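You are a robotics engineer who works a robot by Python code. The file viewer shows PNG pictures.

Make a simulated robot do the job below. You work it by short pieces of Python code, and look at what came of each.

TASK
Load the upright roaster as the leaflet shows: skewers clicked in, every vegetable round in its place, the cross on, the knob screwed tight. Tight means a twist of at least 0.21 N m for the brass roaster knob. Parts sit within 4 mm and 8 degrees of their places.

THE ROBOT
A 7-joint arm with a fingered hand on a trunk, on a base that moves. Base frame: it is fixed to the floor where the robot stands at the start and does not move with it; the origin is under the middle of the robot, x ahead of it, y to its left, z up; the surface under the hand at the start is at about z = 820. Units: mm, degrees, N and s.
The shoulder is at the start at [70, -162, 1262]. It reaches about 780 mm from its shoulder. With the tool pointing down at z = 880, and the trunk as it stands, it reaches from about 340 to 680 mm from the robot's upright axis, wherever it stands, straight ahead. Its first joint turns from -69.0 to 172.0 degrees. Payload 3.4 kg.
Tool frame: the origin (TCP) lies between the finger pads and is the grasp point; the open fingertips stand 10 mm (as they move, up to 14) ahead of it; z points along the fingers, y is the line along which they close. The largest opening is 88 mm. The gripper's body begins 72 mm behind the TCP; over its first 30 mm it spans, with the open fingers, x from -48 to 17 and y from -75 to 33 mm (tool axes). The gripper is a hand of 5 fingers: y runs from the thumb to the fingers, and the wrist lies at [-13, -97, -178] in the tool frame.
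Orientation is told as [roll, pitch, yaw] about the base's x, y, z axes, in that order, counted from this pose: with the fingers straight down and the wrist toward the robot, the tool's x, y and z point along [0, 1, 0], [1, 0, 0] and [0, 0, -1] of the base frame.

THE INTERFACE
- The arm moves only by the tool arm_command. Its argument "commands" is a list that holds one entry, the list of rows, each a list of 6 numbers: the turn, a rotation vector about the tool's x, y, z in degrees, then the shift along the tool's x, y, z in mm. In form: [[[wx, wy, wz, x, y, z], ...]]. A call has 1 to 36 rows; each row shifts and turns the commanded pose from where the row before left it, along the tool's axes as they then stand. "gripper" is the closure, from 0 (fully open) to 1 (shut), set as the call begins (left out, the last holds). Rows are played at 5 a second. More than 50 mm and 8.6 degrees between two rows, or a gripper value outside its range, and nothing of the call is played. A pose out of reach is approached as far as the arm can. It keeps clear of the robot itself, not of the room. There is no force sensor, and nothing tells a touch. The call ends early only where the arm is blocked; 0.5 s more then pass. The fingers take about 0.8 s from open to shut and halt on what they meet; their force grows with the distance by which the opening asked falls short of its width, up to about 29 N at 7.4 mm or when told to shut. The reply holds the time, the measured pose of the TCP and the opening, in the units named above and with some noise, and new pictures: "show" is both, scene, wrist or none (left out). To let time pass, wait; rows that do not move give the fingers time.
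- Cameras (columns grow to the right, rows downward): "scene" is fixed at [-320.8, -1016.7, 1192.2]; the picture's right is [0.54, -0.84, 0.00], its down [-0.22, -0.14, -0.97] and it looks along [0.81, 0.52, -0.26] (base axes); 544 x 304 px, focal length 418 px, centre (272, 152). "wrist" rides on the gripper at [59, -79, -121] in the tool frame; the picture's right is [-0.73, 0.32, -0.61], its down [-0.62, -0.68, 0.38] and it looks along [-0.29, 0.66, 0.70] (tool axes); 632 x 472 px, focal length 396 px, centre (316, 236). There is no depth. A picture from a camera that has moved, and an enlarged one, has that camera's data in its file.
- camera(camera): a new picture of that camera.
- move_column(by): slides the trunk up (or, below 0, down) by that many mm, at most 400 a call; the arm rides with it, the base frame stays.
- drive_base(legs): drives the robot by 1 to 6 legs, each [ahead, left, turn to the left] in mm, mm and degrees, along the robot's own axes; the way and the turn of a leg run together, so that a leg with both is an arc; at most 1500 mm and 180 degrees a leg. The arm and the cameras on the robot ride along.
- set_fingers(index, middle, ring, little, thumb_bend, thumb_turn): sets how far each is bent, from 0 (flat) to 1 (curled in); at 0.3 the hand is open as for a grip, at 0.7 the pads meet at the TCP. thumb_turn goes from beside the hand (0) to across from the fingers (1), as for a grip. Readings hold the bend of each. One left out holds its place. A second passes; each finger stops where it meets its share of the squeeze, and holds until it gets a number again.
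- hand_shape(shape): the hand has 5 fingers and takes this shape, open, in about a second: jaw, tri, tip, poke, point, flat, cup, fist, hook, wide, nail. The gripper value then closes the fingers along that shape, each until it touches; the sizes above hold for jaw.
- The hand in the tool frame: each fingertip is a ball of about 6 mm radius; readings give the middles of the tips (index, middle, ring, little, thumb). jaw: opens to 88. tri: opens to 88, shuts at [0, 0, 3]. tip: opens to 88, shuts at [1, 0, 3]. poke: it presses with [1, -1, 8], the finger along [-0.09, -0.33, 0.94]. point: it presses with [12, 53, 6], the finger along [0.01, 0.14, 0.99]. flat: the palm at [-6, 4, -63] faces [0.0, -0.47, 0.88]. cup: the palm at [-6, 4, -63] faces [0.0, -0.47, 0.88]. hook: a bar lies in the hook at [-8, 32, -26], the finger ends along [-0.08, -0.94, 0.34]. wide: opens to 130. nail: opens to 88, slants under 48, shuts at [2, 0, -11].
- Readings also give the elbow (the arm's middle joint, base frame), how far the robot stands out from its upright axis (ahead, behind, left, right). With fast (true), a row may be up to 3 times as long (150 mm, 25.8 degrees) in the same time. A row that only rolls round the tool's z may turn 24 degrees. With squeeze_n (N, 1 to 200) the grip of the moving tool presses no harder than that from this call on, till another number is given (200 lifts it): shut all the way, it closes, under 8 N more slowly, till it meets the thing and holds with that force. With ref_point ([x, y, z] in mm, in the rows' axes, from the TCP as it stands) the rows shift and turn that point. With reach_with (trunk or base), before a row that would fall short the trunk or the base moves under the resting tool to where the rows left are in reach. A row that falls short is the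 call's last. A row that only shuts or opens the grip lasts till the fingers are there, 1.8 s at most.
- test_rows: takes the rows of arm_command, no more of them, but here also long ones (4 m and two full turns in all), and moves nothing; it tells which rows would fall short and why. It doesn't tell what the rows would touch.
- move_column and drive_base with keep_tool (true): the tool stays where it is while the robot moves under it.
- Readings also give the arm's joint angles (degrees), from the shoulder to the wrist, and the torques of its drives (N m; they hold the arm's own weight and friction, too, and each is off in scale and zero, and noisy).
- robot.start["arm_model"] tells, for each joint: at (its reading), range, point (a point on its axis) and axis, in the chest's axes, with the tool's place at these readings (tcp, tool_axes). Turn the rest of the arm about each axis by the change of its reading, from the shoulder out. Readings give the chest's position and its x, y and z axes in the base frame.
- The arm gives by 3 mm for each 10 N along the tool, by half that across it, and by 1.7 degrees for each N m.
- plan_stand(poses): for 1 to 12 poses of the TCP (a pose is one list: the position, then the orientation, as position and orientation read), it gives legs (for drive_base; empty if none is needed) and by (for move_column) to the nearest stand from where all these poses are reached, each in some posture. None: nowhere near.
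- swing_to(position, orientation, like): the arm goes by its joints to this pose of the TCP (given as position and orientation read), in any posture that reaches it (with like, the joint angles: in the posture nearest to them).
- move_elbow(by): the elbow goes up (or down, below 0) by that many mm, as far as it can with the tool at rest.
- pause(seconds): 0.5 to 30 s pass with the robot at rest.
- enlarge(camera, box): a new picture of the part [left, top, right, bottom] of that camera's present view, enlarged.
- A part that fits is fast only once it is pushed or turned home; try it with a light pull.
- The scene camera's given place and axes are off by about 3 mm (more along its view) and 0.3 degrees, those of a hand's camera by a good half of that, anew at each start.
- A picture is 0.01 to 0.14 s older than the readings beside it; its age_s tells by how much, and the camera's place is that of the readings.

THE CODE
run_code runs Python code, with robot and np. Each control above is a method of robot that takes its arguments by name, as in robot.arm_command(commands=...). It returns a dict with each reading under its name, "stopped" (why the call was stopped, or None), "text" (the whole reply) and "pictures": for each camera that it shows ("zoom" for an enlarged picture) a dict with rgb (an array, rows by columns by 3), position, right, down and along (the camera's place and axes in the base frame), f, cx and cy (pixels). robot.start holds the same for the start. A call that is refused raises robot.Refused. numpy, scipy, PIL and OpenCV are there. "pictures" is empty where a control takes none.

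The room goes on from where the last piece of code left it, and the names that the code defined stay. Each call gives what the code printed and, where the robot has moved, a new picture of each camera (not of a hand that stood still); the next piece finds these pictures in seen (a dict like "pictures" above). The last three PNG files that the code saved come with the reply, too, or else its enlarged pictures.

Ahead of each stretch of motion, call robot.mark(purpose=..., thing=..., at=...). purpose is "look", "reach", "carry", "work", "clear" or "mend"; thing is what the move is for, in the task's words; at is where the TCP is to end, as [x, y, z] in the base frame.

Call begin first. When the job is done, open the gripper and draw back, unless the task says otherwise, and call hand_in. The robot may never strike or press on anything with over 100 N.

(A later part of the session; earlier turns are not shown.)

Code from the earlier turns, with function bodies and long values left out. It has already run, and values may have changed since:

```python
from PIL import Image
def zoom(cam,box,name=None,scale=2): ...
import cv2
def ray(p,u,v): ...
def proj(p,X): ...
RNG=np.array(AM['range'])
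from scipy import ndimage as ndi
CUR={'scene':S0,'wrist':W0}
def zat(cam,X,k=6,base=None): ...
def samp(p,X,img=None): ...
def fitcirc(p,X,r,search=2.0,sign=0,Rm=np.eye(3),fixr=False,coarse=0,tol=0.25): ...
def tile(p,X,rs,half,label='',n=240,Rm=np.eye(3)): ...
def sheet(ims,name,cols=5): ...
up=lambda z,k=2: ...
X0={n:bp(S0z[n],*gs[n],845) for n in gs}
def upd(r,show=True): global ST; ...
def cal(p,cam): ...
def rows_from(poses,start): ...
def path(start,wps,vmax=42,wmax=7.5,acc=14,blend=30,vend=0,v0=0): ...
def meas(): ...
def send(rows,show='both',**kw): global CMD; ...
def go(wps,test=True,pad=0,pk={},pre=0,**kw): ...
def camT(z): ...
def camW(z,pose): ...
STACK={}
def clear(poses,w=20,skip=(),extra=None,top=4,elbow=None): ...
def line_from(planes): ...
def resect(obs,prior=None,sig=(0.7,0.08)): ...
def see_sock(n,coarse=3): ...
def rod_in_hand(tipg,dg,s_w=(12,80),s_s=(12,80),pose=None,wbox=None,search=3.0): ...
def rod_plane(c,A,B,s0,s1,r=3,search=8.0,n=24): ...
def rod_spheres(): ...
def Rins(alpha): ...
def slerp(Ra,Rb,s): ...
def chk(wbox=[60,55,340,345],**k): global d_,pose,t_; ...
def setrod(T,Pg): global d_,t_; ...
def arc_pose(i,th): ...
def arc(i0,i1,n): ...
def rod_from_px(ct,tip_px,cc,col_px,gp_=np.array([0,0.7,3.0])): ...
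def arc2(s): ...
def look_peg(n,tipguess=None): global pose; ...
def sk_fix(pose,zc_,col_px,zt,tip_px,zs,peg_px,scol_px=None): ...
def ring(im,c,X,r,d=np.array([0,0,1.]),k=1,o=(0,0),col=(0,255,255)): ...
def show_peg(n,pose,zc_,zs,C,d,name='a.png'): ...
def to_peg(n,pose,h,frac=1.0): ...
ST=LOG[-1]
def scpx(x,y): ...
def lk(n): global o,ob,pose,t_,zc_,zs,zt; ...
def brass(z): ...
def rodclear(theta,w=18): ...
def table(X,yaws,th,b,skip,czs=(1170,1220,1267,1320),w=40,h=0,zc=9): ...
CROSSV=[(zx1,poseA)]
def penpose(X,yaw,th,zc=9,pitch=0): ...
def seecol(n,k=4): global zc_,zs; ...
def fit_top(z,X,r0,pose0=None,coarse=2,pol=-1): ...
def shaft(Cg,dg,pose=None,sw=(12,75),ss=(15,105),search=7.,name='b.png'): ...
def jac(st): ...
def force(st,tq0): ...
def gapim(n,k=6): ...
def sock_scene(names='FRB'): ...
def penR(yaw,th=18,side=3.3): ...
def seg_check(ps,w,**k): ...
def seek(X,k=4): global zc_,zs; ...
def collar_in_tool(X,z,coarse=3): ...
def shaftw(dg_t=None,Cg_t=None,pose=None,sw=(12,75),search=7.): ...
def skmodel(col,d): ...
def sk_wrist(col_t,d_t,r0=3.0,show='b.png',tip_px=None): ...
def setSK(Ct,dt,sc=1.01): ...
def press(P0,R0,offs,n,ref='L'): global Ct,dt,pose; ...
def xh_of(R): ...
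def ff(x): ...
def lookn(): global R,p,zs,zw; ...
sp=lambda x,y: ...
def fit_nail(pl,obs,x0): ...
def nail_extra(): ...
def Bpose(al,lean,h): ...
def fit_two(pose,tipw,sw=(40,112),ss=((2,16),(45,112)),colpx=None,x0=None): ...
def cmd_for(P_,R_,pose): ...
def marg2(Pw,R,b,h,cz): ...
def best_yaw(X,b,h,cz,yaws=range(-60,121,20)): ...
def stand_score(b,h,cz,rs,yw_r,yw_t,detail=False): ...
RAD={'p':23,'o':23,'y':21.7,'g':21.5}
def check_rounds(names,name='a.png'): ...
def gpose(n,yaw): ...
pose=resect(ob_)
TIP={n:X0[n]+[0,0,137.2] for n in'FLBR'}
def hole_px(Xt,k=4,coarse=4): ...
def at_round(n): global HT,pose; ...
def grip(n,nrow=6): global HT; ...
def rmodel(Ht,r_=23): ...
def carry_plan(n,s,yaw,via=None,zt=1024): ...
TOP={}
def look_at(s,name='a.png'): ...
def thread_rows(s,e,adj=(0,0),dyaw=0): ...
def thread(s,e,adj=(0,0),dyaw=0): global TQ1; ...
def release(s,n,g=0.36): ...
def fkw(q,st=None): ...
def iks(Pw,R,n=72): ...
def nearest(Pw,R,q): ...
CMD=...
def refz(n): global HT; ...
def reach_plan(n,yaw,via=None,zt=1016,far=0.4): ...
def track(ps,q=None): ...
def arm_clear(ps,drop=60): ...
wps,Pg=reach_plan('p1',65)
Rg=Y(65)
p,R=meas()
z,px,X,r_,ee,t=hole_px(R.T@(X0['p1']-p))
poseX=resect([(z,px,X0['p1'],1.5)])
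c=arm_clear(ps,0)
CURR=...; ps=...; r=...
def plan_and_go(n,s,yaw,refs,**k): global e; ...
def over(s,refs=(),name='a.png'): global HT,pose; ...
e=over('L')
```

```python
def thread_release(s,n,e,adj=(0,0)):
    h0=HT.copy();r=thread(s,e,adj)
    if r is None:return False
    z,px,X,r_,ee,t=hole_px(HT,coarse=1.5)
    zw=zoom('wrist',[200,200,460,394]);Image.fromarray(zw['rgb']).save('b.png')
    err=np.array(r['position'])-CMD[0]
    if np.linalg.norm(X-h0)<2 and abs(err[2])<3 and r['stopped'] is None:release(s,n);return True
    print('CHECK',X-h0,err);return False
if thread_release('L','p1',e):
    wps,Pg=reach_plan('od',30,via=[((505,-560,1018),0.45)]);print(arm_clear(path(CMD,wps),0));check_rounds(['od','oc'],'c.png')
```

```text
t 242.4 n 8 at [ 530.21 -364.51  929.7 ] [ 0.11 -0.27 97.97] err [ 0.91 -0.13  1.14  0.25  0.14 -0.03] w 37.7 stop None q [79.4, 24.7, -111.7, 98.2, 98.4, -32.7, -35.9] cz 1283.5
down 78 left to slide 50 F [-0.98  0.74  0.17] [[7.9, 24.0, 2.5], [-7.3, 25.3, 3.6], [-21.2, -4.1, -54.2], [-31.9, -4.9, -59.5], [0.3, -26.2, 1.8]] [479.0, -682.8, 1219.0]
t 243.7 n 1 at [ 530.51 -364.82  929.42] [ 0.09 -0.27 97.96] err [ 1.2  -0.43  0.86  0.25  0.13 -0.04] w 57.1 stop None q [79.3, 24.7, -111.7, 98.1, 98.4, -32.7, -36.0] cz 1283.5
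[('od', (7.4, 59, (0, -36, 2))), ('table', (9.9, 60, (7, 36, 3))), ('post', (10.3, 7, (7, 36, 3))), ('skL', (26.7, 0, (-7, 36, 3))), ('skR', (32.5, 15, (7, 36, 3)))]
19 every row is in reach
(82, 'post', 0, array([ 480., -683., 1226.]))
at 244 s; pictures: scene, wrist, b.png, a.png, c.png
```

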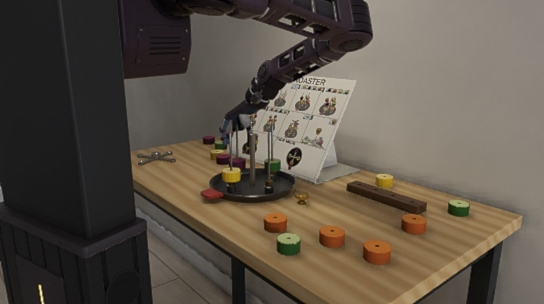

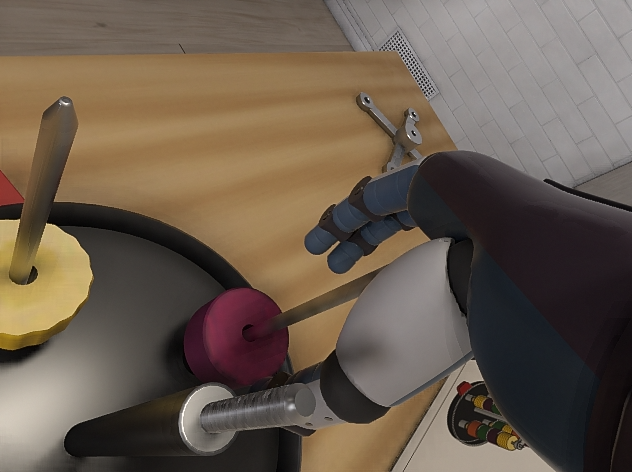

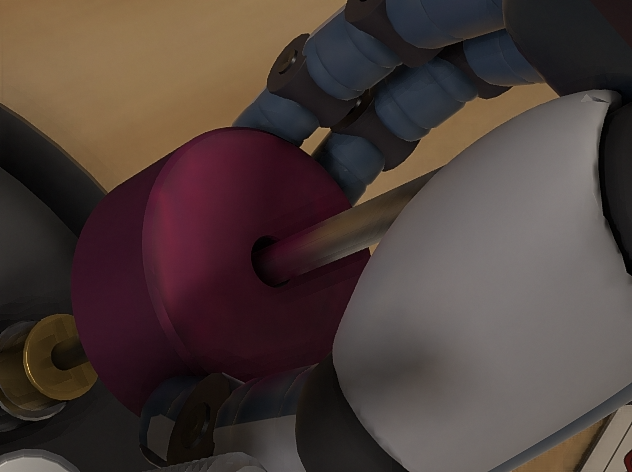

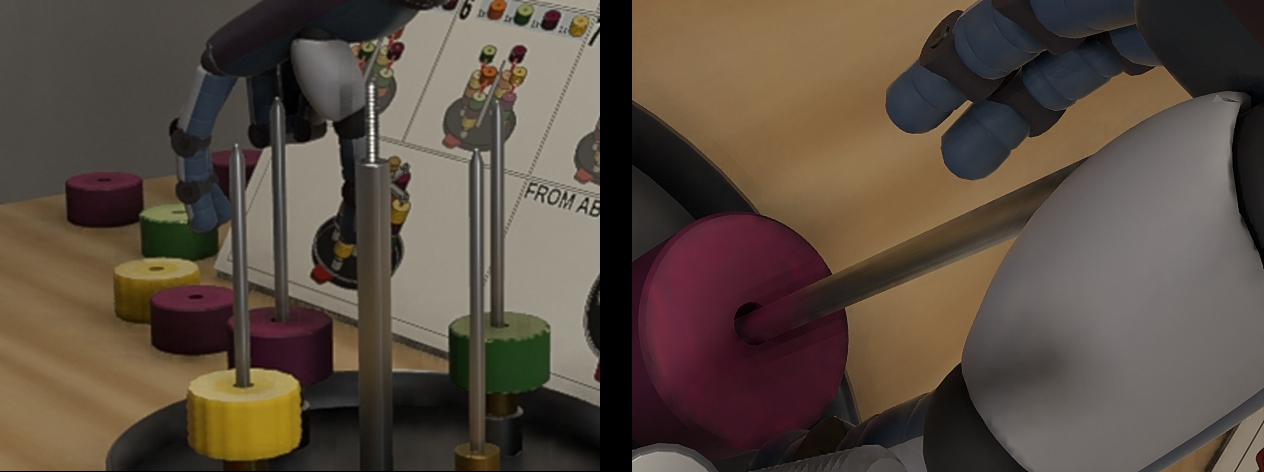

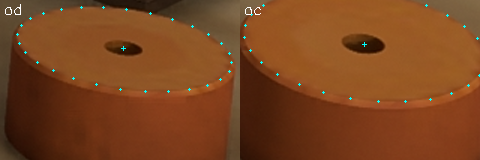

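```python
NAME={'p':'purple','o':'orange','y':'yellow','g':'green'}
def fetch(n,s,yaw,**k):
    global CURR
    wps,Pg=reach_plan(n,yaw,**k);ps=path(CMD,wps);c=clear(path(CMD,wps,vmax=8,wmax=1.5),58,top=3,skip=(n,'table')+tuple('sk'+a for a in'FLBR' if np.linalg.norm((CMD[0]-X0[a])[:2])<10));ac=arm_clear(ps,0);print(c,ac)
    if c[0][1][0]<8 or ac[0]<20:print('NOT MOVED');return False
    robot.mark(purpose='reach',thing=NAME[n[0]]+' vegetable round',at=Pg.round().tolist())
    r=go(wps,gripper=0.3)
    if r is None:return False
    print(r['elbow']);t1=at_round(n)
    if np.abs(HT[:2]).max()>4:sheet([t1],'c.png');print('OFF');return False
    robot.mark(purpose='carry',thing=NAME[n[0]]+' vegetable round',at=(TIP[s]-[0,0,min(52,113-24*STACK.get(s,0)-10)]).round().tolist())
    t2=grip(n);refz(n);sheet([t1,t2],'c.png');CURR=RAD[n[0]]
    ft=np.array(ST['fingertips']);ok=np.abs(HT[:2]).max()<2.5 and 44<(ft[0,1]+ft[1,1])/2-ft[4,1]<56
    if not ok:print('GRIP?')
    return ok
if fetch('od','R',30,via=[((505,-560,1026),0.45)],zt=1026):
    plan_and_go('od','R',85,())
```

```text
[('od', (7.4, 60, (0, -36, 2))), ('table', (9.9, 61, (7, 36, 3))), ('post', (19.2, 7, (7, 36, 3))), ('rackbar', (33.2, 61, (-7, 39, -10))), ('skL', (35.7, 0, (-7, 36, 3)))]
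20 every row is in reach
[('post', (17.6, 0, (1, -37, -36))), ('rackbar', (33.8, 69, (-7, 38, -10))), ('skR', (39.8, 23, (7, 35, 3)))] (82, 'post', 0, array([ 480., -683., 1226.]))
t 248.6 n 20 at [ 485.32 -844.91  839.01] [-0.2  -0.22 29.9 ] err [-1.21 -1.01 -0.41 -0.07 -0.29 -0.1 ] w 61.1 stop None q [45.6, 80.6, -97.3, 81.6, 164.4, -17.5, -97.7] cz 1278.8
[243.4, -874.5, 1224.2]
od hole in tool [-0.07  2.16 -5.91] r 4.21 e 0.01
t 250.5 n 7 at [ 487.69 -843.91  839.05] [-0.19 -0.19 29.84] err [-0.89 -0.78 -0.37 -0.07 -0.26 -0.16] w 38.5 stop None q [46.3, 80.3, -97.7, 81.4, 163.6, -17.5, -96.7] cz 1278.8
[[6.7, 26.2, 2.9], [-6.8, 24.0, 2.8], [-20.9, -6.3, -50.5], [-30.2, -7.3, -56.2], [0.5, -27.0, 2.9]] hole [ 1.05 -0.1  -5.91] r 4.19 e 0.02
hole [ 0.99 -0.02 -5.79]
[('skR', (8.7, 48, (-14, 0, 12))), ('post', (26.5, 48, (-7, 33, -10))), ('table', (50.2, 0, (15, 0, 12))), ('skF', (61.0, 48, (7, 29, 3))), ('rackbar', (61.9, 0, (-7, 29, 3)))]
14 every row is in reach [('post', (9.8, 3, (-6, 41, -25))), ('skB', (44.1, 3, (-35, 16, -57)))] (112, 'skR', 17, array([ 429., -779., 1274.]))
t 253.8 n 14 at [ 494.44 -489.91 1007.55] [ 0.05 -0.01 84.78] err [ 2.65  0.67  1.78  0.01  0.05 -0.22] w 38.1 stop None q [70.6, 56.2, -87.4, 124.7, 86.3, -50.1, -21.6] cz 1280.0
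[[6.7, 24.7, 3.3], [-6.8, 24.0, 2.8], [-20.9, -4.2, -55.1], [-31.2, -4.6, -59.0], [0.5, -27.0, 2.9]] [378.1, -817.2, 1217.7]
resect [-0.12 -0.2  -0.08 -0.01  0.    0.  ] res [-0.1   0.06]
hole in tool [ 1.06 -0.23 -5.79] r 4.09 bottom-tip [2.41 0.27 7.71]
at 254 s; pictures: scene, wrist, c.png, a.png
```

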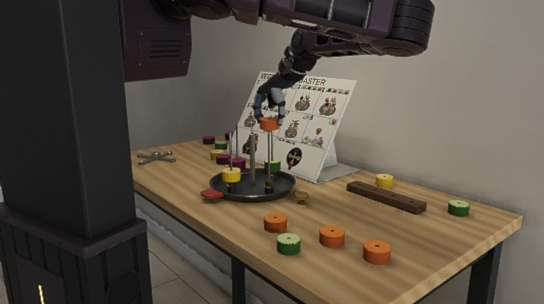

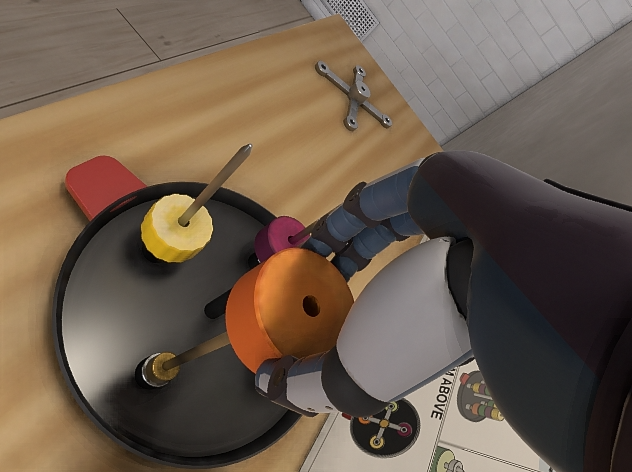

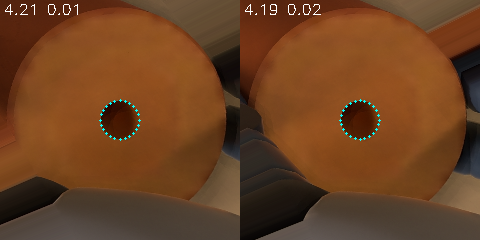

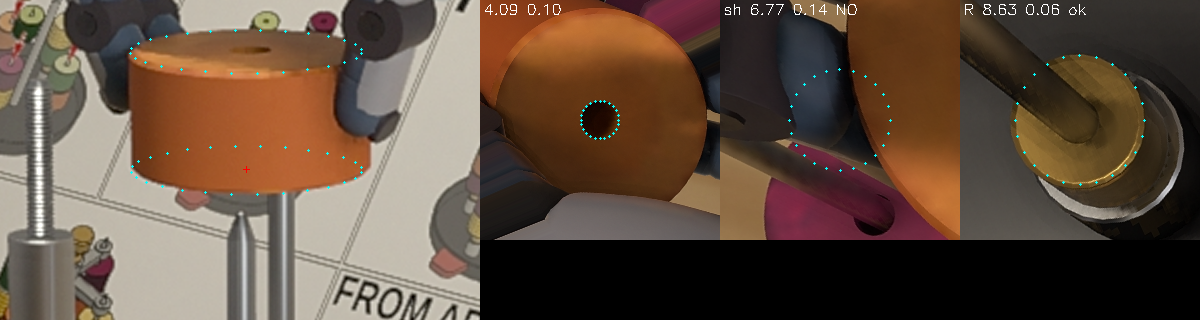

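```python
def release(s,n,g=None):
    g=g or (0.39 if n[0] in 'po' else 0.42)
    robot.mark(purpose='clear',thing=NAME[n[0]]+' vegetable round',at=(CMD[0]+[0,0,90]).round().tolist())
    r=send([[0]*6],gripper=g);STACK[s]=STACK.get(s,0)+1;TOP[s]=n[0];look_at(s);return r
if thread_release('R','od',e,(-0.5,0.7)):
    check_rounds(['oc','y2','g2','p2'],'c.png')
    for yw in(20,35,50):
        wps,Pg=reach_plan('oc',yw);ps=path(CMD,wps);print(arm_clear(ps,0),track(ps)[-1][0].round())
```

```text
t 255.8 n 8 at [ 489.6  -489.51  927.74] [ 0.09 -0.03 84.83] err [ 0.72  0.65  1.68  0.04  0.09 -0.18] w 38.0 stop None q [60.7, 53.3, -91.1, 117.7, 78.2, -42.4, -25.9] cz 1280.0
down 80 left to slide 50 F [-2.91 -0.81  1.52] [[6.7, 24.7, 3.3], [-6.8, 24.0, 2.8], [-20.9, -4.2, -55.1], [-31.2, -4.6, -59.0], [-1.5, -27.8, 2.4]] [373.0, -805.5, 1179.0]
t 257.2 n 1 at [ 489.43 -489.62  926.66] [ 0.06 -0.06 84.81] err [ 0.55  0.53  0.59  0.06  0.06 -0.19] w 53.9 stop None q [60.6, 53.5, -91.2, 117.8, 78.2, -42.3, -26.0] cz 1280.0
[('oc', (7.4, 45, (0, -36, 2))), ('table', (9.9, 46, (7, 36, 3))), ('skR', (26.1, 0, (-7, 36, 3))), ('ob', (45.7, 46, (7, 39, -10))), ('post', (67.5, 0, (-7, 39, -10)))]
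17 every row is in reach
(115, 'skR', 0, array([ 370., -810., 1179.])) [  47.   95. -123.  105.   80.   20.  -13.]
[('oc', (7.3, 45, (0, -36, 2))), ('table', (9.9, 46, (7, 36, 3))), ('skR', (26.4, 0, (-7, 36, 3))), ('ob', (36.0, 46, (7, 39, -10))), ('post', (68.0, 0, (-7, 39, -10)))]
17 every row is in reach
(115, 'skR', 0, array([ 370., -810., 1179.])) [ 131.  140. -147.  100.   91.  -54.  -72.]
[('oc', (7.3, 44, (0, -36, 2))), ('table', (9.9, 45, (7, 36, 3))), ('skR', (27.0, 0, (-7, 36, 3))), ('ob', (28.2, 45, (7, 39, -10))), ('post', (69.8, 0, (-7, 39, -10)))]
17 every row is in reach
(115, 'skR', 0, array([ 370., -810., 1179.])) [ 137.  139. -147.   95.   92.  -68.  -85.]
at 257 s; pictures: scene, wrist, b.png, a.png, c.png
```

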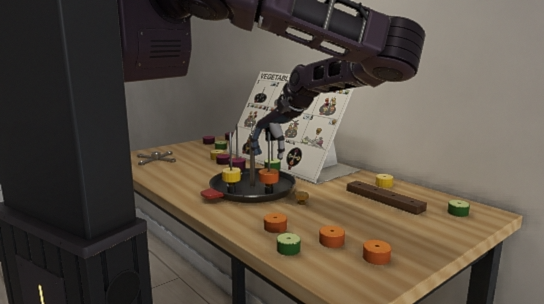

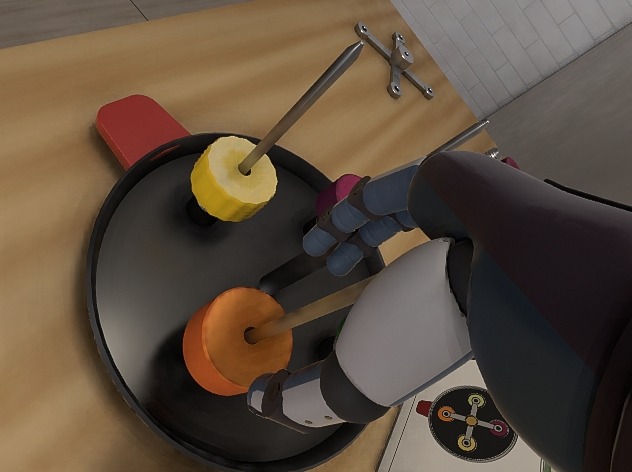

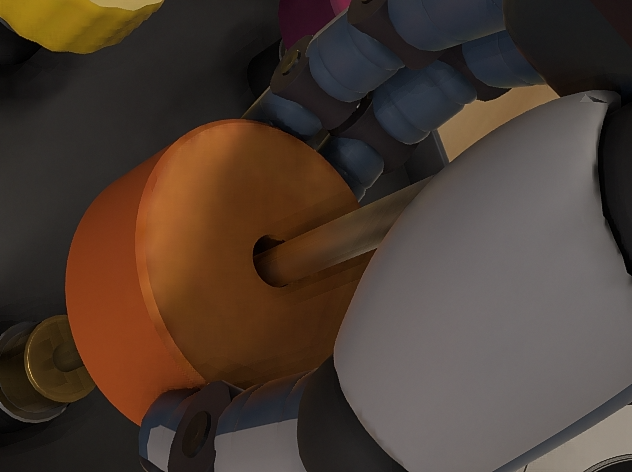

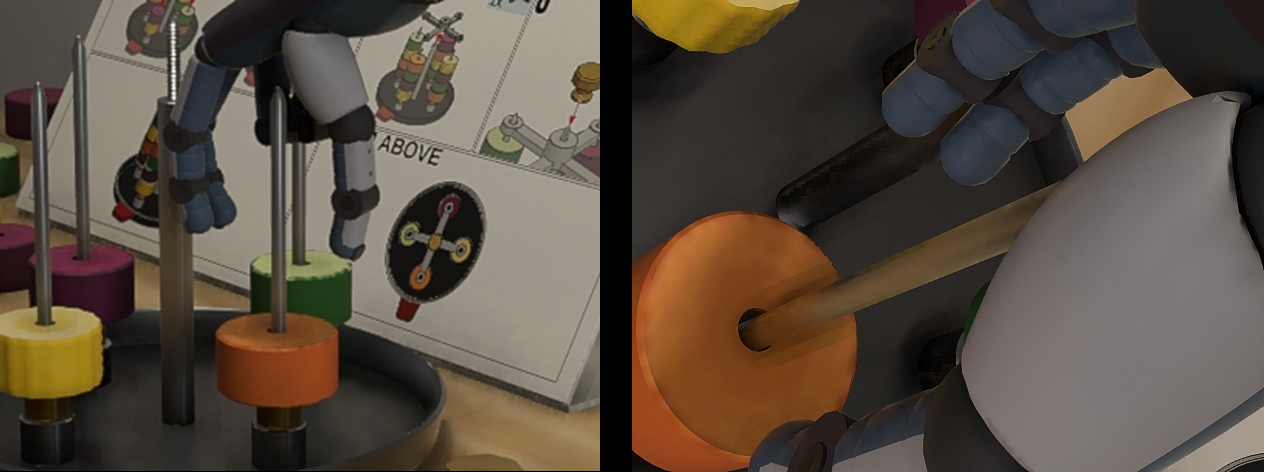

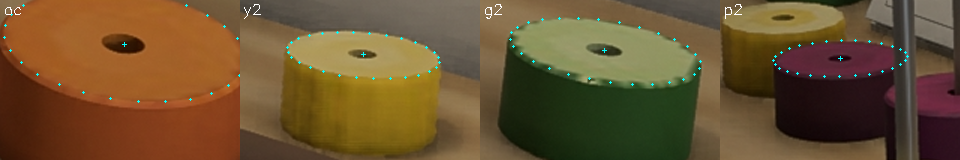

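```python
def sim_reach(n,yaw,zt=1016):
    Pg,Rg=gpose(n,yaw);P0=CMD[0];u=(Pg-P0)*[1,1,0];L=np.linalg.norm(u);u/=L
    w_=[(np.r_[P0[:2],zt],CMD[1],34,18),(np.r_[(P0+u*min(L*.4,130))[:2],zt],slerp(CMD[1],Rg,0.35),None,45),(Pg+[0,0,62],Rg,None,30),(Pg,Rg,20)]
    tr=track(path(CMD,w_,vmax=20,wmax=3.5));Q=np.array([a for a,b in tr]);m=np.minimum(Q-RNG[:,0],RNG[:,1]-Q).min()
    print(n,yaw,'end',Q[-1].round(),'max q6',Q[:,5].max().round(),'margin',m.round(),'elbow',tr[-1][1].round())
for n,ys in(('oc',(-25,-10,5,80,100)),('ob',(0,20,40,70,90)),('ga',(0,30,60,90)),('g2',(-40,-25,-10)),('y2',(-25,-10,5,20))):
    for yw in ys:sim_reach(n,yw)
```

```text
oc -25 end [-36.   7.  45. 118.  36. -58. -12.] max q6 -42.0 margin -39.0 elbow [  35. -628. 1021.]
oc -10 end [  46.   94. -125.  114.  -47.  -36.  139.] max q6 -20.0 margin 0.0 elbow [ 185. -883. 1266.]
oc 5 end [  72.   98. -146.  110.  -67.  -22.  142.] max q6 -8.0 margin 1.0 elbow [ 163. -881. 1265.]
oc 80 end [  75.   88. -139.   87.  159.  -42. -139.] max q6 -35.0 margin 5.0 elbow [ 217. -881. 1251.]
oc 100 end [  29.   85.  -86.   85.  138.  -53. -138.] max q6 -43.0 margin 14.0 elbow [ 221. -879. 1235.]
ob 0 end [-40.   6.  35. 125.  43. -59. -29.] max q6 -43.0 margin -41.0 elbow [  18. -618. 1031.]
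ob 20 end [-47.  89. -29. 120. -50. -26. 115.] max q6 -18.0 margin 1.0 elbow [ 196. -881. 1247.]
ob 40 end [  49.   90. -121.  115.   96.   11.  -45.] max q6 11.0 margin 4.0 elbow [ 202. -882. 1254.]
ob 70 end [  25.   88.  -88.  108.  146.  -19. -117.] max q6 -18.0 margin 8.0 elbow [ 211. -881. 1246.]
ob 90 end [  55.   85. -115.  104.  133.  -32. -118.] max q6 -32.0 margin 7.0 elbow [ 231. -879. 1240.]
ga 0 end [-56.  -3.  30. 132.  43. -48. -34.] max q6 -43.0 margin -45.0 elbow [ -45. -569. 1086.]
ga 30 end [-49.   1.  38. 127.  62. -69. -67.] max q6 -43.0 margin -47.0 elbow [ -21. -595. 1060.]
ga 60 end [-52.  24.  28. 122.  73. -69. -80.] max q6 -43.0 margin -46.0 elbow [  -8. -706. 1089.]
ga 90 end [  41.   87. -112.  119.  116.  -17. -105.] max q6 -17.0 margin 1.0 elbow [ 212. -881. 1243.]
g2 -40 end [ 56.  61. -95.  63.  41. -32.  81.] max q6 -32.0 margin 15.0 elbow [ 337. -831. 1180.]
g2 -25 end [ 56.  63. -97.  60.  54. -19.  57.] max q6 -19.0 margin 16.0 elbow [ 331. -835. 1183.]
g2 -10 end [ 55.  62. -96.  54. 103. -13.  -5.] max q6 -13.0 margin 17.0 elbow [ 331. -834. 1180.]
y2 -25 end [ 58.  41. -89.  65.  33. -45.  78.] max q6 -43.0 margin 17.0 elbow [ 408. -757. 1146.]
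y2 -10 end [ 58.  44. -90.  64.  41. -34.  59.] max q6 -34.0 margin 18.0 elbow [ 401. -767. 1151.]
y2 5 end [ 59.  44. -91.  60.  62. -24.  28.] max q6 -24.0 margin 18.0 elbow [ 401. -770. 1154.]
y2 20 end [ 59.  43. -90.  52. 100. -23. -22.] max q6 -23.0 margin 18.0 elbow [ 405. -765. 1153.]
at 257 s; pictures: none, as the robot has not moved
```

```python
if fetch('oc','L',95):
    plan_and_go('oc','L',98,(),via=[((400,-640,985),0.3)],zt=1030)
```

```text
[('oc', (7.3, 44, (0, -36, 2))), ('table', (9.9, 45, (7, 36, 3))), ('ob', (23.0, 45, (-7, 39, -10))), ('skR', (27.9, 0, (-7, 36, 3))), ('post', (70.9, 0, (-7, 39, -10)))]
17 every row is in reach
[('post', (10.7, 0, (-6, 41, -25))), ('ob', (23.8, 53, (-7, 38, -10))), ('skF', (44.1, 0, (8, 41, -25)))] (115, 'skR', 0, array([ 370., -810., 1179.]))
t 261.1 n 17 at [ 334.5  -818.82  840.47] [-0.16 -0.19 95.02] err [-0.45  0.17  1.06  0.2  -0.14  0.02] w 60.9 stop None q [43.8, 86.5, -102.4, 86.4, 142.9, -49.4, -137.0] cz 1280.0
[220.1, -884.0, 1240.1]
oc hole in tool [-0.63  0.85 -4.44] r 4.16 e 0.04
t 263.0 n 7 at [ 335.21 -817.48  839.65] [-0.12 -0.16 95.01] err [-0.59  0.59  0.24  0.17 -0.11  0.01] w 39.4 stop None q [43.8, 86.3, -102.3, 86.4, 142.8, -49.3, -136.8] cz 1280.0
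[[8.0, 24.9, 2.9], [-6.8, 24.5, 3.3], [-21.0, -6.1, -50.3], [-29.4, -6.5, -56.6], [-1.0, -26.8, 2.4]] hole [-0.11  0.73 -4.44] r 4.19 e 0.04
hole [ 0.24  0.26 -5.13]
[('skL', (8.7, 65, (-14, 0, 12))), ('post', (10.8, 53, (-11, 9, 12))), ('skR', (20.5, 44, (-11, 9, 12))), ('ob', (40.8, 2, (-4, 14, 12))), ('skF', (46.1, 54, (12, 9, 12)))]
18 every row is in reach [('post', (17.7, 3, (1, -37, -36))), ('skB', (42.7, 3, (-12, -47, -112)))] (73, 'skR', 21, array([ 406., -671., 1073.]))
t 267.2 n 18 at [ 530.06 -364.27 1008.48] [ 0.09  0.08 98.05] err [-0.66  0.36  2.05 -0.09  0.08  0.04] w 39.3 stop None q [73.4, 29.2, -87.9, 105.7, 90.6, -54.5, -27.6] cz 1283.2
[[6.9, 25.4, 3.3], [-6.9, 25.7, 3.3], [-20.7, -4.6, -53.7], [-30.4, -5.1, -59.7], [1.0, -26.1, 1.8]] [465.2, -704.6, 1203.4]
resect [ 0.12 -0.22 -0.01 -0.   -0.    0.  ] res [-0.01  0.06]
hole in tool [ 0.35  0.23 -5.13] r 4.14 bottom-tip [-0.67  0.06  8.04]
at 267 s; pictures: scene, wrist, c.png, a.png
```

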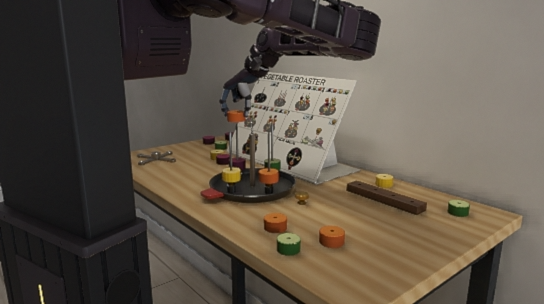

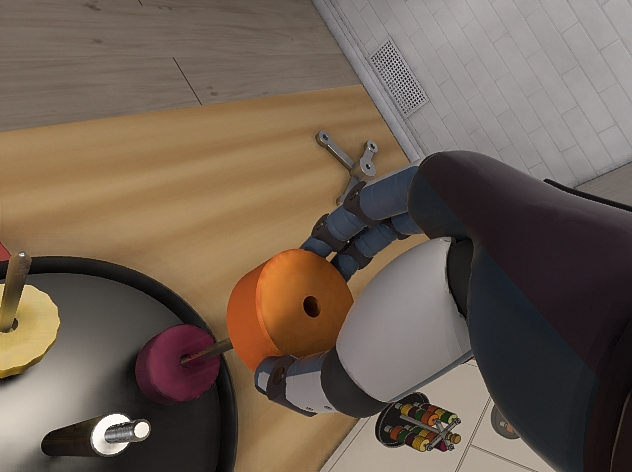

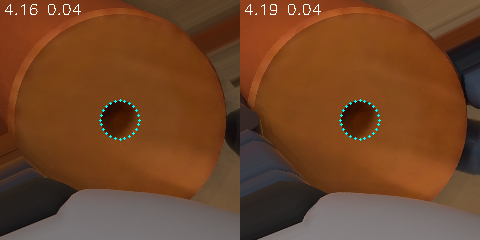

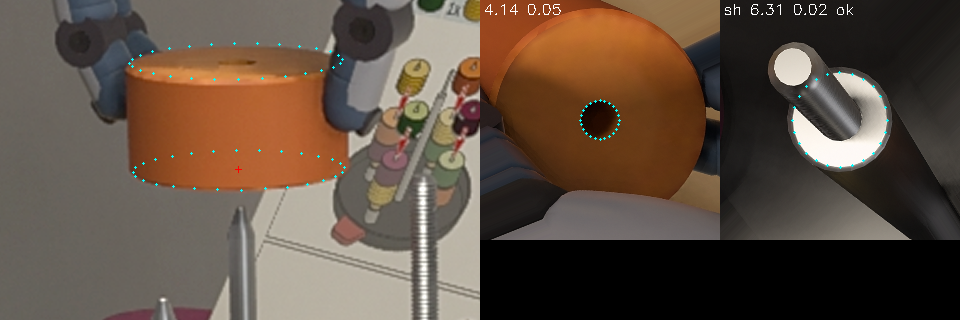

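```python
if thread_release('L','oc',e):
    for yw in(-10,0,10,20):
        wps,Pg=reach_plan('p2',yw,zt=1005);ps=path(CMD,wps);tr=track(ps);print(yw,arm_clear(ps,0),tr[-1][0].round())
```

```text
t 269.2 n 8 at [ 531.79 -365.22  927.4 ] [ 0.13  0.11 98.08] err [ 0.41 -0.53  1.   -0.13  0.11  0.08] w 39.3 stop None q [64.5, 27.2, -90.7, 97.5, 86.2, -49.1, -35.3] cz 1283.2
down 80 left to slide 26 F [ 0.33  0.25 -1.68] [[7.8, 26.5, 3.3], [-6.9, 25.7, 3.3], [-21.8, -4.4, -55.4], [-30.4, -5.1, -59.7], [-0.8, -26.9, 2.1]] [453.2, -692.1, 1159.3]
t 271.3 n 1 at [ 530.39 -365.03  926.78] [ 0.05  0.11 98.05] err [-0.99 -0.34  0.39 -0.11  0.04  0.05] w 53.8 stop None q [64.4, 27.2, -90.7, 97.8, 86.0, -49.0, -35.1] cz 1283.2
[('p2', (7.6, 68, (0, -36, 2))), ('table', (9.9, 68, (7, 36, 3))), ('skL', (20.0, 7, (0, -36, 2))), ('yl', (22.6, 68, (7, 39, -10))), ('leaflet', (38.9, 68, (-7, 36, 3)))]
21 would fall short: row 19, 20, 21 (row 19: the arm would meet the robot's body; short by 11.0 mm and 0.0 degrees; the last pose is in reach with the trunk moved by -100.0 mm; with reach_with the robot looks for a place from which the rows are in reach)
-10 (64, 'skL', 18, array([ 424., -439., 1120.])) [ 34. -41.   2.  31. -68. -52.  59.]
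[('p2', (7.6, 62, (0, -36, 2))), ('table', (9.9, 62, (7, 36, 3))), ('yl', (15.8, 62, (7, 39, -10))), ('skL', (20.7, 5, (0, -36, 2))), ('leaflet', (39.1, 62, (-7, 36, 3)))]
20 would fall short: row 20 (row 20: the arm would meet the robot's body; short by 7.0 mm and 0.0 degrees; the last pose is in reach with the trunk moved by -100.0 mm; with reach_with the robot looks for a place from which the rows are in reach)
0 (43, 'skL', 19, array([ 420., -446., 1110.])) [ 52. -19. -88.  41.  16. -61.  80.]
[('p2', (7.6, 55, (0, -36, 2))), ('yl', (9.0, 55, (7, 39, -10))), ('table', (9.9, 55, (7, 36, 3))), ('skL', (21.4, 4, (0, -36, 2))), ('leaflet', (40.3, 55, (-7, 36, 3)))]
19 every row is in reach
10 (31, 'skL', 18, array([ 427., -466., 1105.])) [ 52. -15. -88.  46.  18. -56.  71.]
[('yl', (2.7, 48, (7, 39, -10))), ('p2', (7.6, 48, (0, -36, 2))), ('table', (9.9, 48, (7, 36, 3))), ('skL', (22.1, 2, (0, -36, 2))), ('leaflet', (42.6, 48, (-7, 36, 3)))]
17 every row is in reach
20 (22, 'skL', 16, array([ 431., -482., 1102.])) [ 52. -12. -87.  49.  21. -51.  60.]
at 271 s; pictures: scene, wrist, b.png, a.png
```

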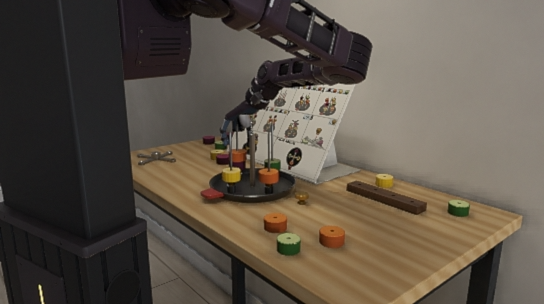

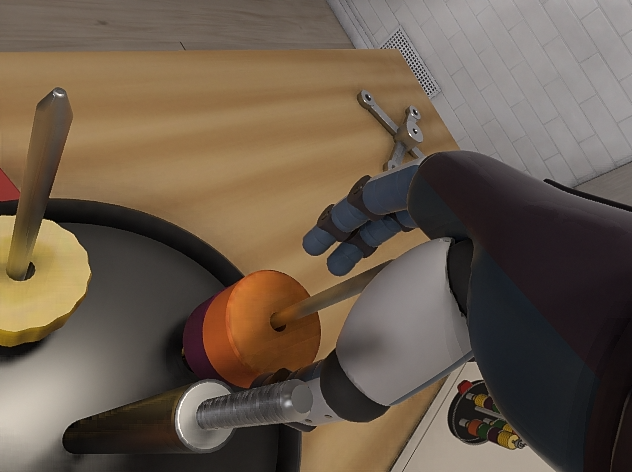

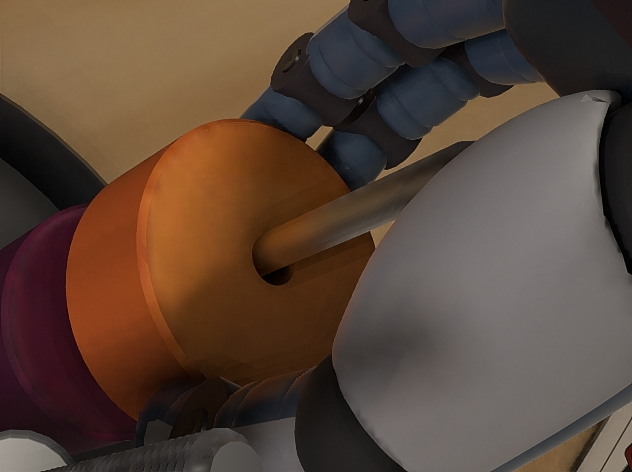

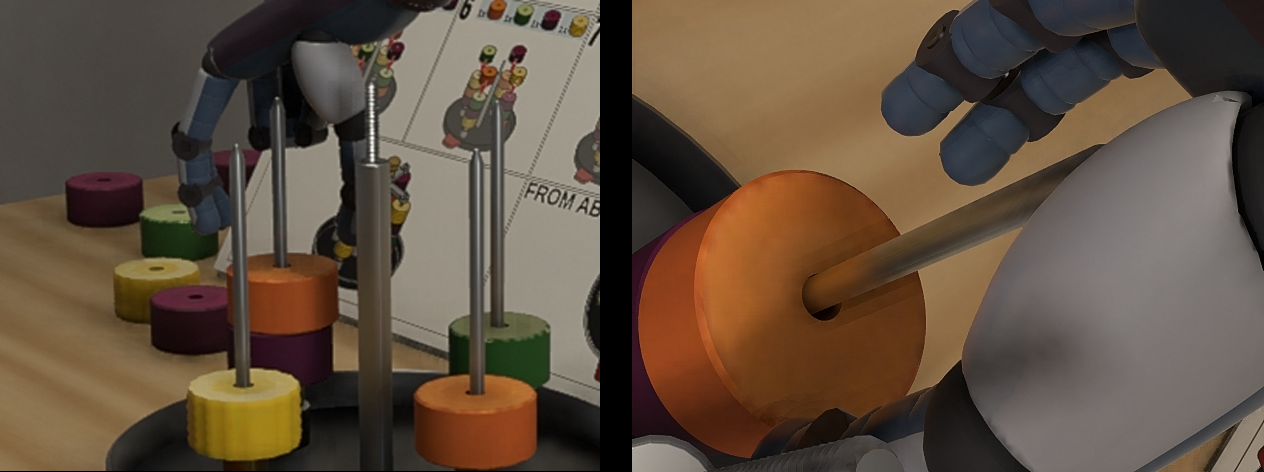

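```python
check_rounds(['p2','yl'],'b.png')
def fetch(n,s,yaw,minc=8,**k):
    global CURR
    wps,Pg=reach_plan(n,yaw,**k);ps=path(CMD,wps);c=clear(path(CMD,wps,vmax=8,wmax=1.5),58,top=3,skip=(n,'table')+tuple('sk'+a for a in'FLBR' if np.linalg.norm((CMD[0]-X0[a])[:2])<10));ac=arm_clear(ps,0);print(c,ac)
    if c[0][1][0]<minc or ac[0]<20:print('NOT MOVED');return False
    if not still_there(n):print('MOVED?',n);return False
    robot.mark(purpose='reach',thing=NAME[n[0]]+' vegetable round',at=Pg.round().tolist())
    r=go(wps,gripper=0.3)
    if r is None:return False
    print(r['elbow']);t1=at_round(n)
    if np.abs(HT[:2]).max()>4:sheet([t1],'c.png');print('OFF');return False
    robot.mark(purpose='carry',thing=NAME[n[0]]+' vegetable round',at=(TIP[s]-[0,0,min(52,113-24*STACK.get(s,0)-10)]).round().tolist())
    t2=grip(n);refz(n);sheet([t1,t2],'c.png');CURR=RAD[n[0]]
    ft=np.array(ST['fingertips']);ok=np.abs(HT[:2]).max()<2.5 and 44<(ft[0,1]+ft[1,1])/2-ft[4,1]<56
    if not ok:print('GRIP?')
    return ok
def still_there(n):
    """the dark hole of the round where the scene camera should see it"""
    z=zat('scene',X0[n],6);c=cal(z,'scene');g=np.arange(-7,7.1,0.5);A,B=np.meshgrid(g,g,indexing='ij')
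    I=samp(c,X0[n]+np.stack([A,B,0*A],-1)).sum(-1);I=ndi.gaussian_filter(I,3);i=np.unravel_index(I.argmin(),I.shape)
    d=np.array([A[i],B[i]]);k=I.min()/np.median(I[[0,-1]]);print(n,'scene hole off',d,'contrast %.2f'%k);return np.linalg.norm(d)<3.5 and k<0.85
if fetch('p2','F',9,zt=1008):
    plan_and_go('p2','F',88,(),via=[((560,-270,975),0.35)],zt=1028)
```

```text
[('p2', (7.6, 56, (0, -36, 2))), ('yl', (9.7, 56, (7, 39, -10))), ('table', (9.9, 56, (7, 36, 3))), ('skL', (23.7, 4, (0, -36, 2))), ('leaflet', (40.1, 56, (-7, 36, 3)))]
19 every row is in reach
[('yl', (9.7, 64, (7, 38, -10))), ('post', (18.4, 0, (1, -37, -36))), ('leaflet', (41.0, 64, (-7, 35, 3)))] (32, 'skL', 18, array([ 426., -464., 1105.]))
p2 scene hole off [ 0.  -0.5] contrast 0.37
t 276.2 n 19 at [ 645.36 -222.76  840.09] [-0.    0.14  8.93] err [ 0.88  0.09  0.66 -0.02  0.14 -0.07] w 61.1 stop None q [52.8, -16.1, -89.1, 45.0, 19.3, -57.0, 72.3] cz 1283.0
[426.0, -466.3, 1107.8]
p2 hole in tool [-0.03 -0.71 -4.83] r 4.10 e 0.08
t 278.8 n 7 at [ 644.83 -223.57  840.53] [0.02 0.16 8.96] err [ 1.01 -0.29  1.11 -0.    0.16 -0.04] w 39.5 stop None q [52.9, -15.8, -89.1, 45.5, 19.3, -57.2, 72.3] cz 1283.0
[[7.3, 25.0, 2.9], [-7.9, 24.6, 2.9], [-20.9, -5.1, -54.4], [-30.6, -4.5, -59.3], [-0.2, -27.2, 2.4]] hole [ 1.51 -0.6  -4.83] r 4.11 e 0.10
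hole [ 1.56 -0.67 -4.94]
[('skF', (8.7, 56, (-3, 13, 13))), ('skL', (25.7, 43, (-10, -9, 13))), ('post', (35.2, 51, (-10, -9, 13))), ('yl', (38.3, 0, (13, 8, 13))), ('table', (50.8, 0, (16, 0, 13)))]
16 every row is in reach [('post', (19.6, 3, (-28, -14, -83))), ('skL', (42.9, 3, (-35, 16, -57)))] (35, 'skL', 0, array([ 433., -470., 1108.]))
t 283.0 n 16 at [ 449.87 -405.01 1006.61] [ 0.01  0.15 88.1 ] err [ 0.71  2.01 -0.02 -0.15  0.02  0.1 ] w 38.9 stop None q [74.2, 41.5, -95.2, 131.2, 69.0, -49.5, 2.8] cz 1284.0
[[7.3, 25.0, 2.9], [-7.6, 24.0, 2.6], [-20.9, -2.7, -54.9], [-31.1, -5.0, -60.1], [0.0, -27.4, 2.1]] [433.6, -762.3, 1212.5]
hole in tool [ 2.28 -0.15 -4.94] r 4.15 bottom-tip [0.   2.51 5.99]
at 283 s; pictures: scene, wrist, b.png, c.png, a.png
```

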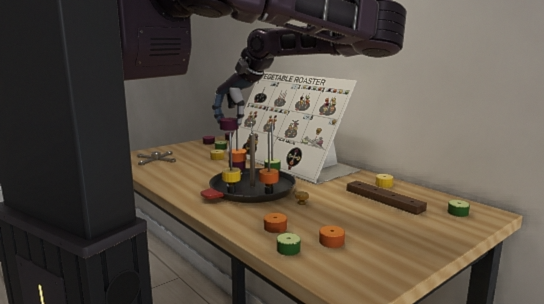

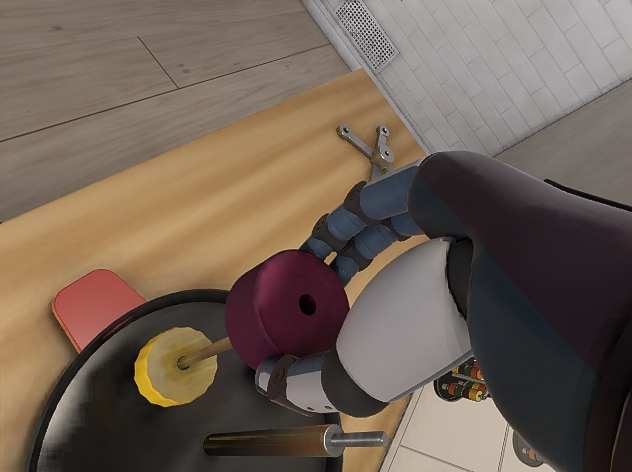

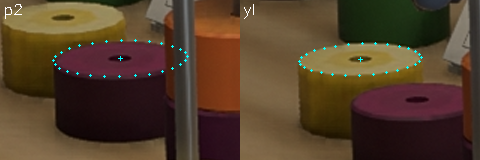

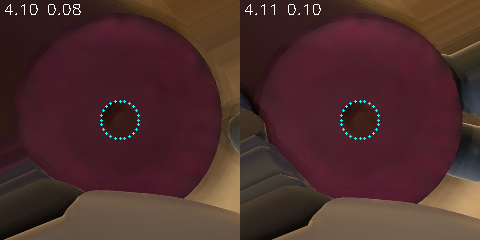

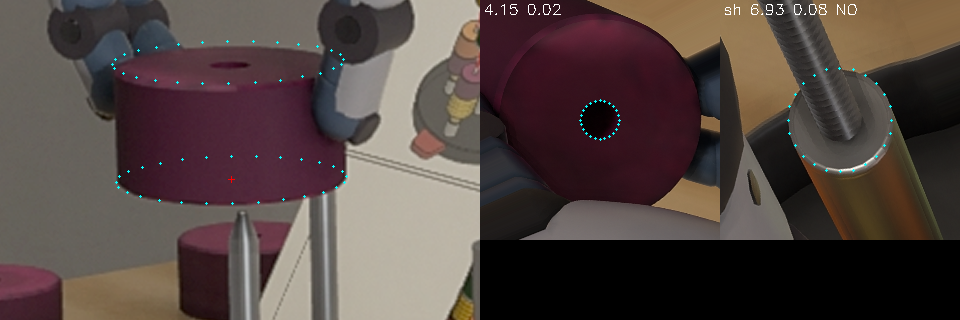

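```python
ok=thread_release('F','p2',e);check_rounds(['y2','g2'],'c.png')
```

```text
t 284.9 n 8 at [ 449.35 -408.12  928.05] [ 0.06  0.16 88.16] err [ 0.2   1.4  -0.59 -0.16  0.06  0.16] w 39.3 stop None q [65.1, 40.3, -100.6, 123.0, 60.0, -42.4, -1.7] cz 1284.2
down 78 left to slide 26 F [-0.93 -0.45  0.81] [[7.3, 25.0, 2.9], [-7.6, 24.0, 2.6], [-20.9, -2.7, -54.9], [-31.0, -3.8, -59.6], [0.0, -27.4, 2.1]] [418.7, -754.9, 1173.0]
t 286.3 n 1 at [ 449.26 -408.07  928.35] [ 0.06  0.16 88.16] err [ 0.1   1.45 -0.29 -0.16  0.06  0.16] w 53.6 stop None q [65.1, 40.3, -100.6, 123.1, 60.0, -42.4, -1.6] cz 1284.2
at 286 s; pictures: scene, wrist, b.png, a.png, c.png
```

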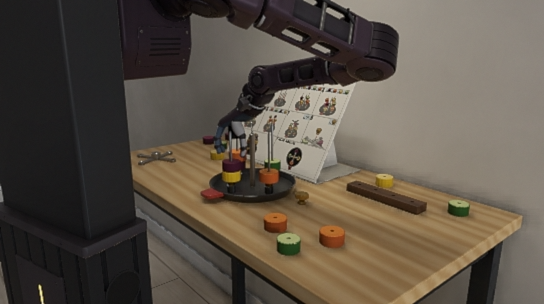

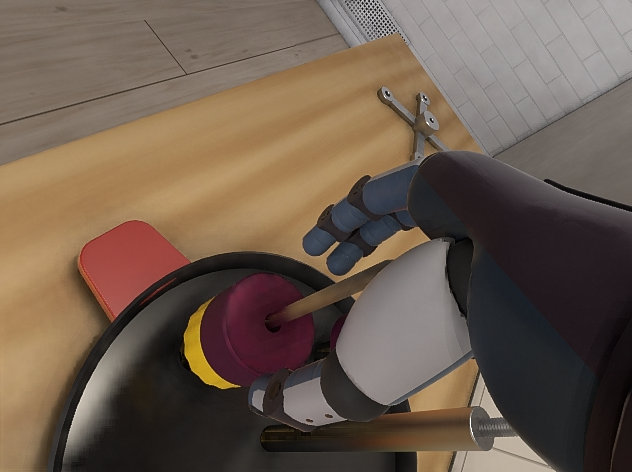

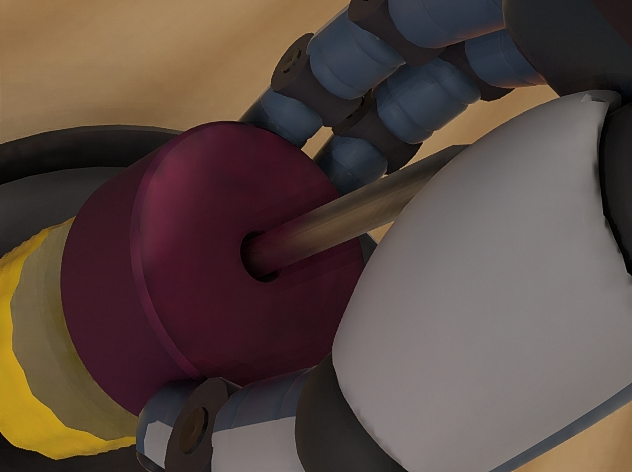

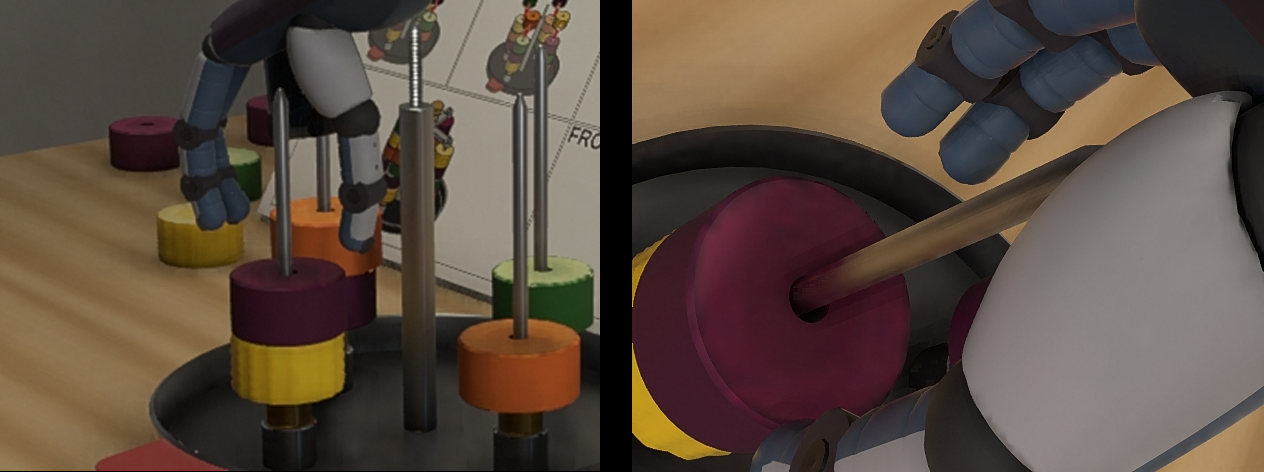

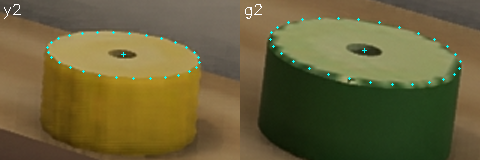

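```python
if fetch('y2','B',0,via=[((560,-540,1024),0.45)],zt=1024):
    plan_and_go('y2','B',50,())
```

```text
[('y2', (7.6, 56, (0, -36, 2))), ('table', (9.9, 56, (7, 36, 3))), ('post', (17.2, 4, (-7, 36, 3))), ('rackbar', (27.0, 56, (0, -40, -14))), ('leaflet', (27.2, 38, (8, 42, -25)))]
19 every row is in reach
[('post', (17.2, 12, (-7, 35, 3))), ('leaflet', (27.6, 46, (8, 41, -25))), ('rackbar', (27.8, 64, (0, -40, -14)))] (92, 'skR', 0, array([ 419., -759., 1175.]))
y2 scene hole off [ 0.  -0.5] contrast 0.45
t 291.2 n 19 at [ 715.96 -707.98  839.49] [-0.11  0.01  0.29] err [-0.05  0.26  0.07 -0.11  0.01  0.3 ] w 61.3 stop None q [58.3, 43.8, -90.0, 61.7, 52.4, -27.3, 40.3] cz 1280.9
[399.2, -769.9, 1153.2]
y2 hole in tool [ 0.43  0.37 -5.43] r 4.17 e 0.04
t 293.7 n 7 at [ 715.92 -707.97  839.39] [-0.1   0.01  0.3 ] err [-0.46  0.14 -0.03 -0.1   0.01  0.3 ] w 36.4 stop None q [58.3, 43.8, -90.0, 61.7, 52.4, -27.3, 40.3] cz 1280.9
[[6.9, 23.4, 2.4], [-6.7, 22.6, 3.7], [-21.4, -5.9, -52.8], [-30.1, -6.6, -58.3], [-0.6, -27.5, 3.1]] hole [ 0.4  -0.94 -5.43] r 4.17 e 0.04
hole [ 0.4  -0.95 -5.44]
[('leaflet', (7.4, 16, (8, 38, -25))), ('skB', (8.7, 43, (12, 7, 12))), ('post', (40.7, 43, (12, -9, 12))), ('table', (50.4, 0, (15, 0, 12))), ('wall', (50.9, 0, (-6, 38, -25)))]
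13 every row is in reach [('post', (43.8, 3, (0, -36, -45))), ('skR', (46.8, 3, (0, -36, -54)))] (88, 'skR', 16, array([ 411., -761., 1160.]))
t 296.8 n 13 at [ 573.32 -447.36 1007.9 ] [-0.08 -0.06 49.77] err [-1.29 -0.57  1.78 -0.   -0.1  -0.23] w 36.6 stop None q [74.7, 44.0, -91.1, 118.8, 55.7, -52.4, 32.4] cz 1280.5
[[7.2, 23.1, 2.5], [-6.7, 22.6, 3.7], [-20.2, -3.7, -55.2], [-31.2, -5.1, -59.0], [-0.6, -27.5, 3.1]] [424.1, -771.7, 1216.0]
resect [ 0.73 -0.04  0.12  0.   -0.   -0.  ] res [0.18 0.01]
hole in tool [ 0.15 -0.81 -5.44] r 4.17 bottom-tip [-0.25 -0.67  7.89]
at 297 s; pictures: scene, wrist, c.png, a.png
```

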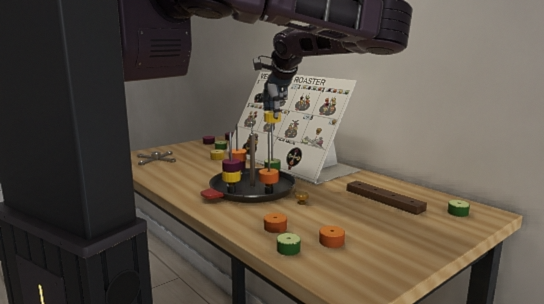

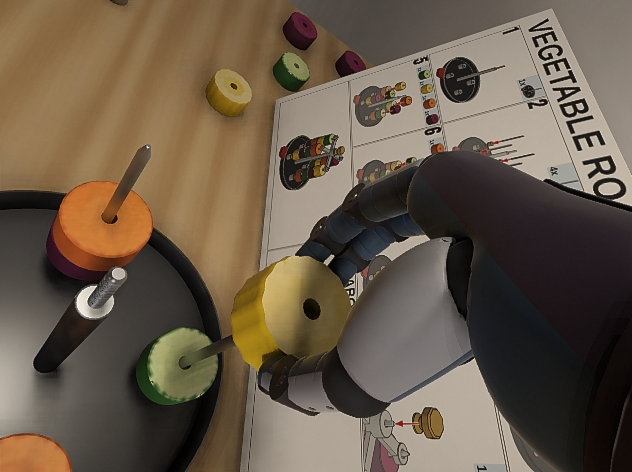

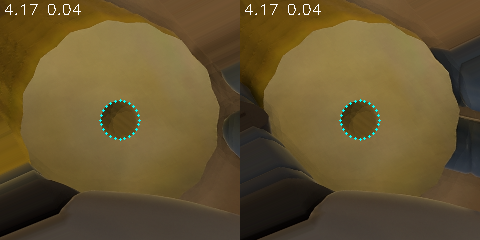

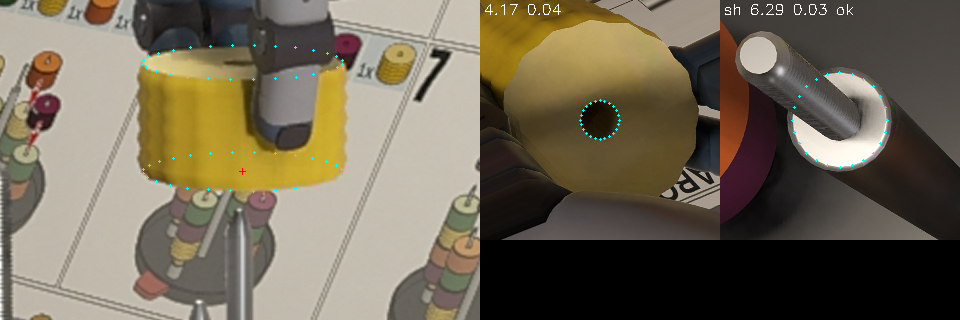

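```python
def remeasure(names,pose,name='c.png',coarse=5):
    ts=[];out={}
    for n in names:
        z=zat('wrist',X0[n],6,camW(CUR['wrist'],pose))
        if z is None:continue
        c=camW(z,pose);cc,rr,ee=fitcirc(c,X0[n],4.17,1.2,1,coarse=coarse);print(n,(cc-X0[n])[:2],round(rr,2),round(ee,2));ts.append(tile(c,cc,rr,28,n));out[n]=cc
    sheet(ts,name);return out
M1=remeasure(['yl','gl','p3','p4'],pose)
def plan_and_go(n,s,yaw,refs=(),**k):
    global e
    wps=carry_plan(n,s,yaw,**k);ps=path(CMD,wps)
    dn=min(78,TIP[s][2]+6-(X0[s][2]+15.1+24*STACK.get(s,0)+1))
    tail=[(ps[-1][0]-[0,0,dn*z_],ps[-1][1]) for z_ in(.25,.5,.75,1)]
    c0=clear(path(CMD,wps,vmax=8,wmax=1.5)[3:],46,extra=rmodel(HT),top=1,skip=('sk'+s,))
    t=robot.test_rows(commands=[rows_from(ps+tail,CMD)])['text'].split('\n')[0];c=clear(tail,54,skip=('sk'+s,),top=2);ac=arm_clear(ps+tail,0);print(len(ps),t,c,ac)
    if t.startswith('every') and c[0][1][0]>8 and ac[0]>15 and c0[0][1][0]>10:
        r=go(wps)
        if r:print(r['fingertips'],r['elbow']);e=over(s,refs)
    else:print('NOT MOVED')
ok=thread_release('B','y2',e)
```

```text
yl [-0.36 -0.13] 4.16 0.04
gl [-0.44  0.  ] 4.17 0.04
p3 [-0.67 -0.31] 4.15 0.06
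p4 [-0.47  0.04] 4.15 0.09
t 298.8 n 8 at [ 573.99 -446.15  927.53] [-0.04 -0.07 49.73] err [-0.86 -0.03  1.3   0.03 -0.07 -0.26] w 36.6 stop None q [65.0, 41.3, -94.7, 110.5, 45.0, -44.3, 32.4] cz 1283.2
down 80 left to slide 26 F [-1.55 -1.05  1.38] [[7.2, 23.1, 2.5], [-6.7, 22.6, 3.7], [-20.2, -3.7, -55.2], [-31.2, -5.1, -59.0], [-0.6, -27.5, 3.1]] [418.1, -759.8, 1176.8]
t 300.1 n 1 at [ 574.2  -446.25  927.18] [-0.04 -0.07 49.73] err [-0.66 -0.13  0.95  0.03 -0.08 -0.26] w 51.3 stop None q [64.9, 41.3, -94.6, 110.4, 45.0, -44.2, 32.4] cz 1283.2
at 300 s; pictures: scene, wrist, c.png, b.png, a.png
```

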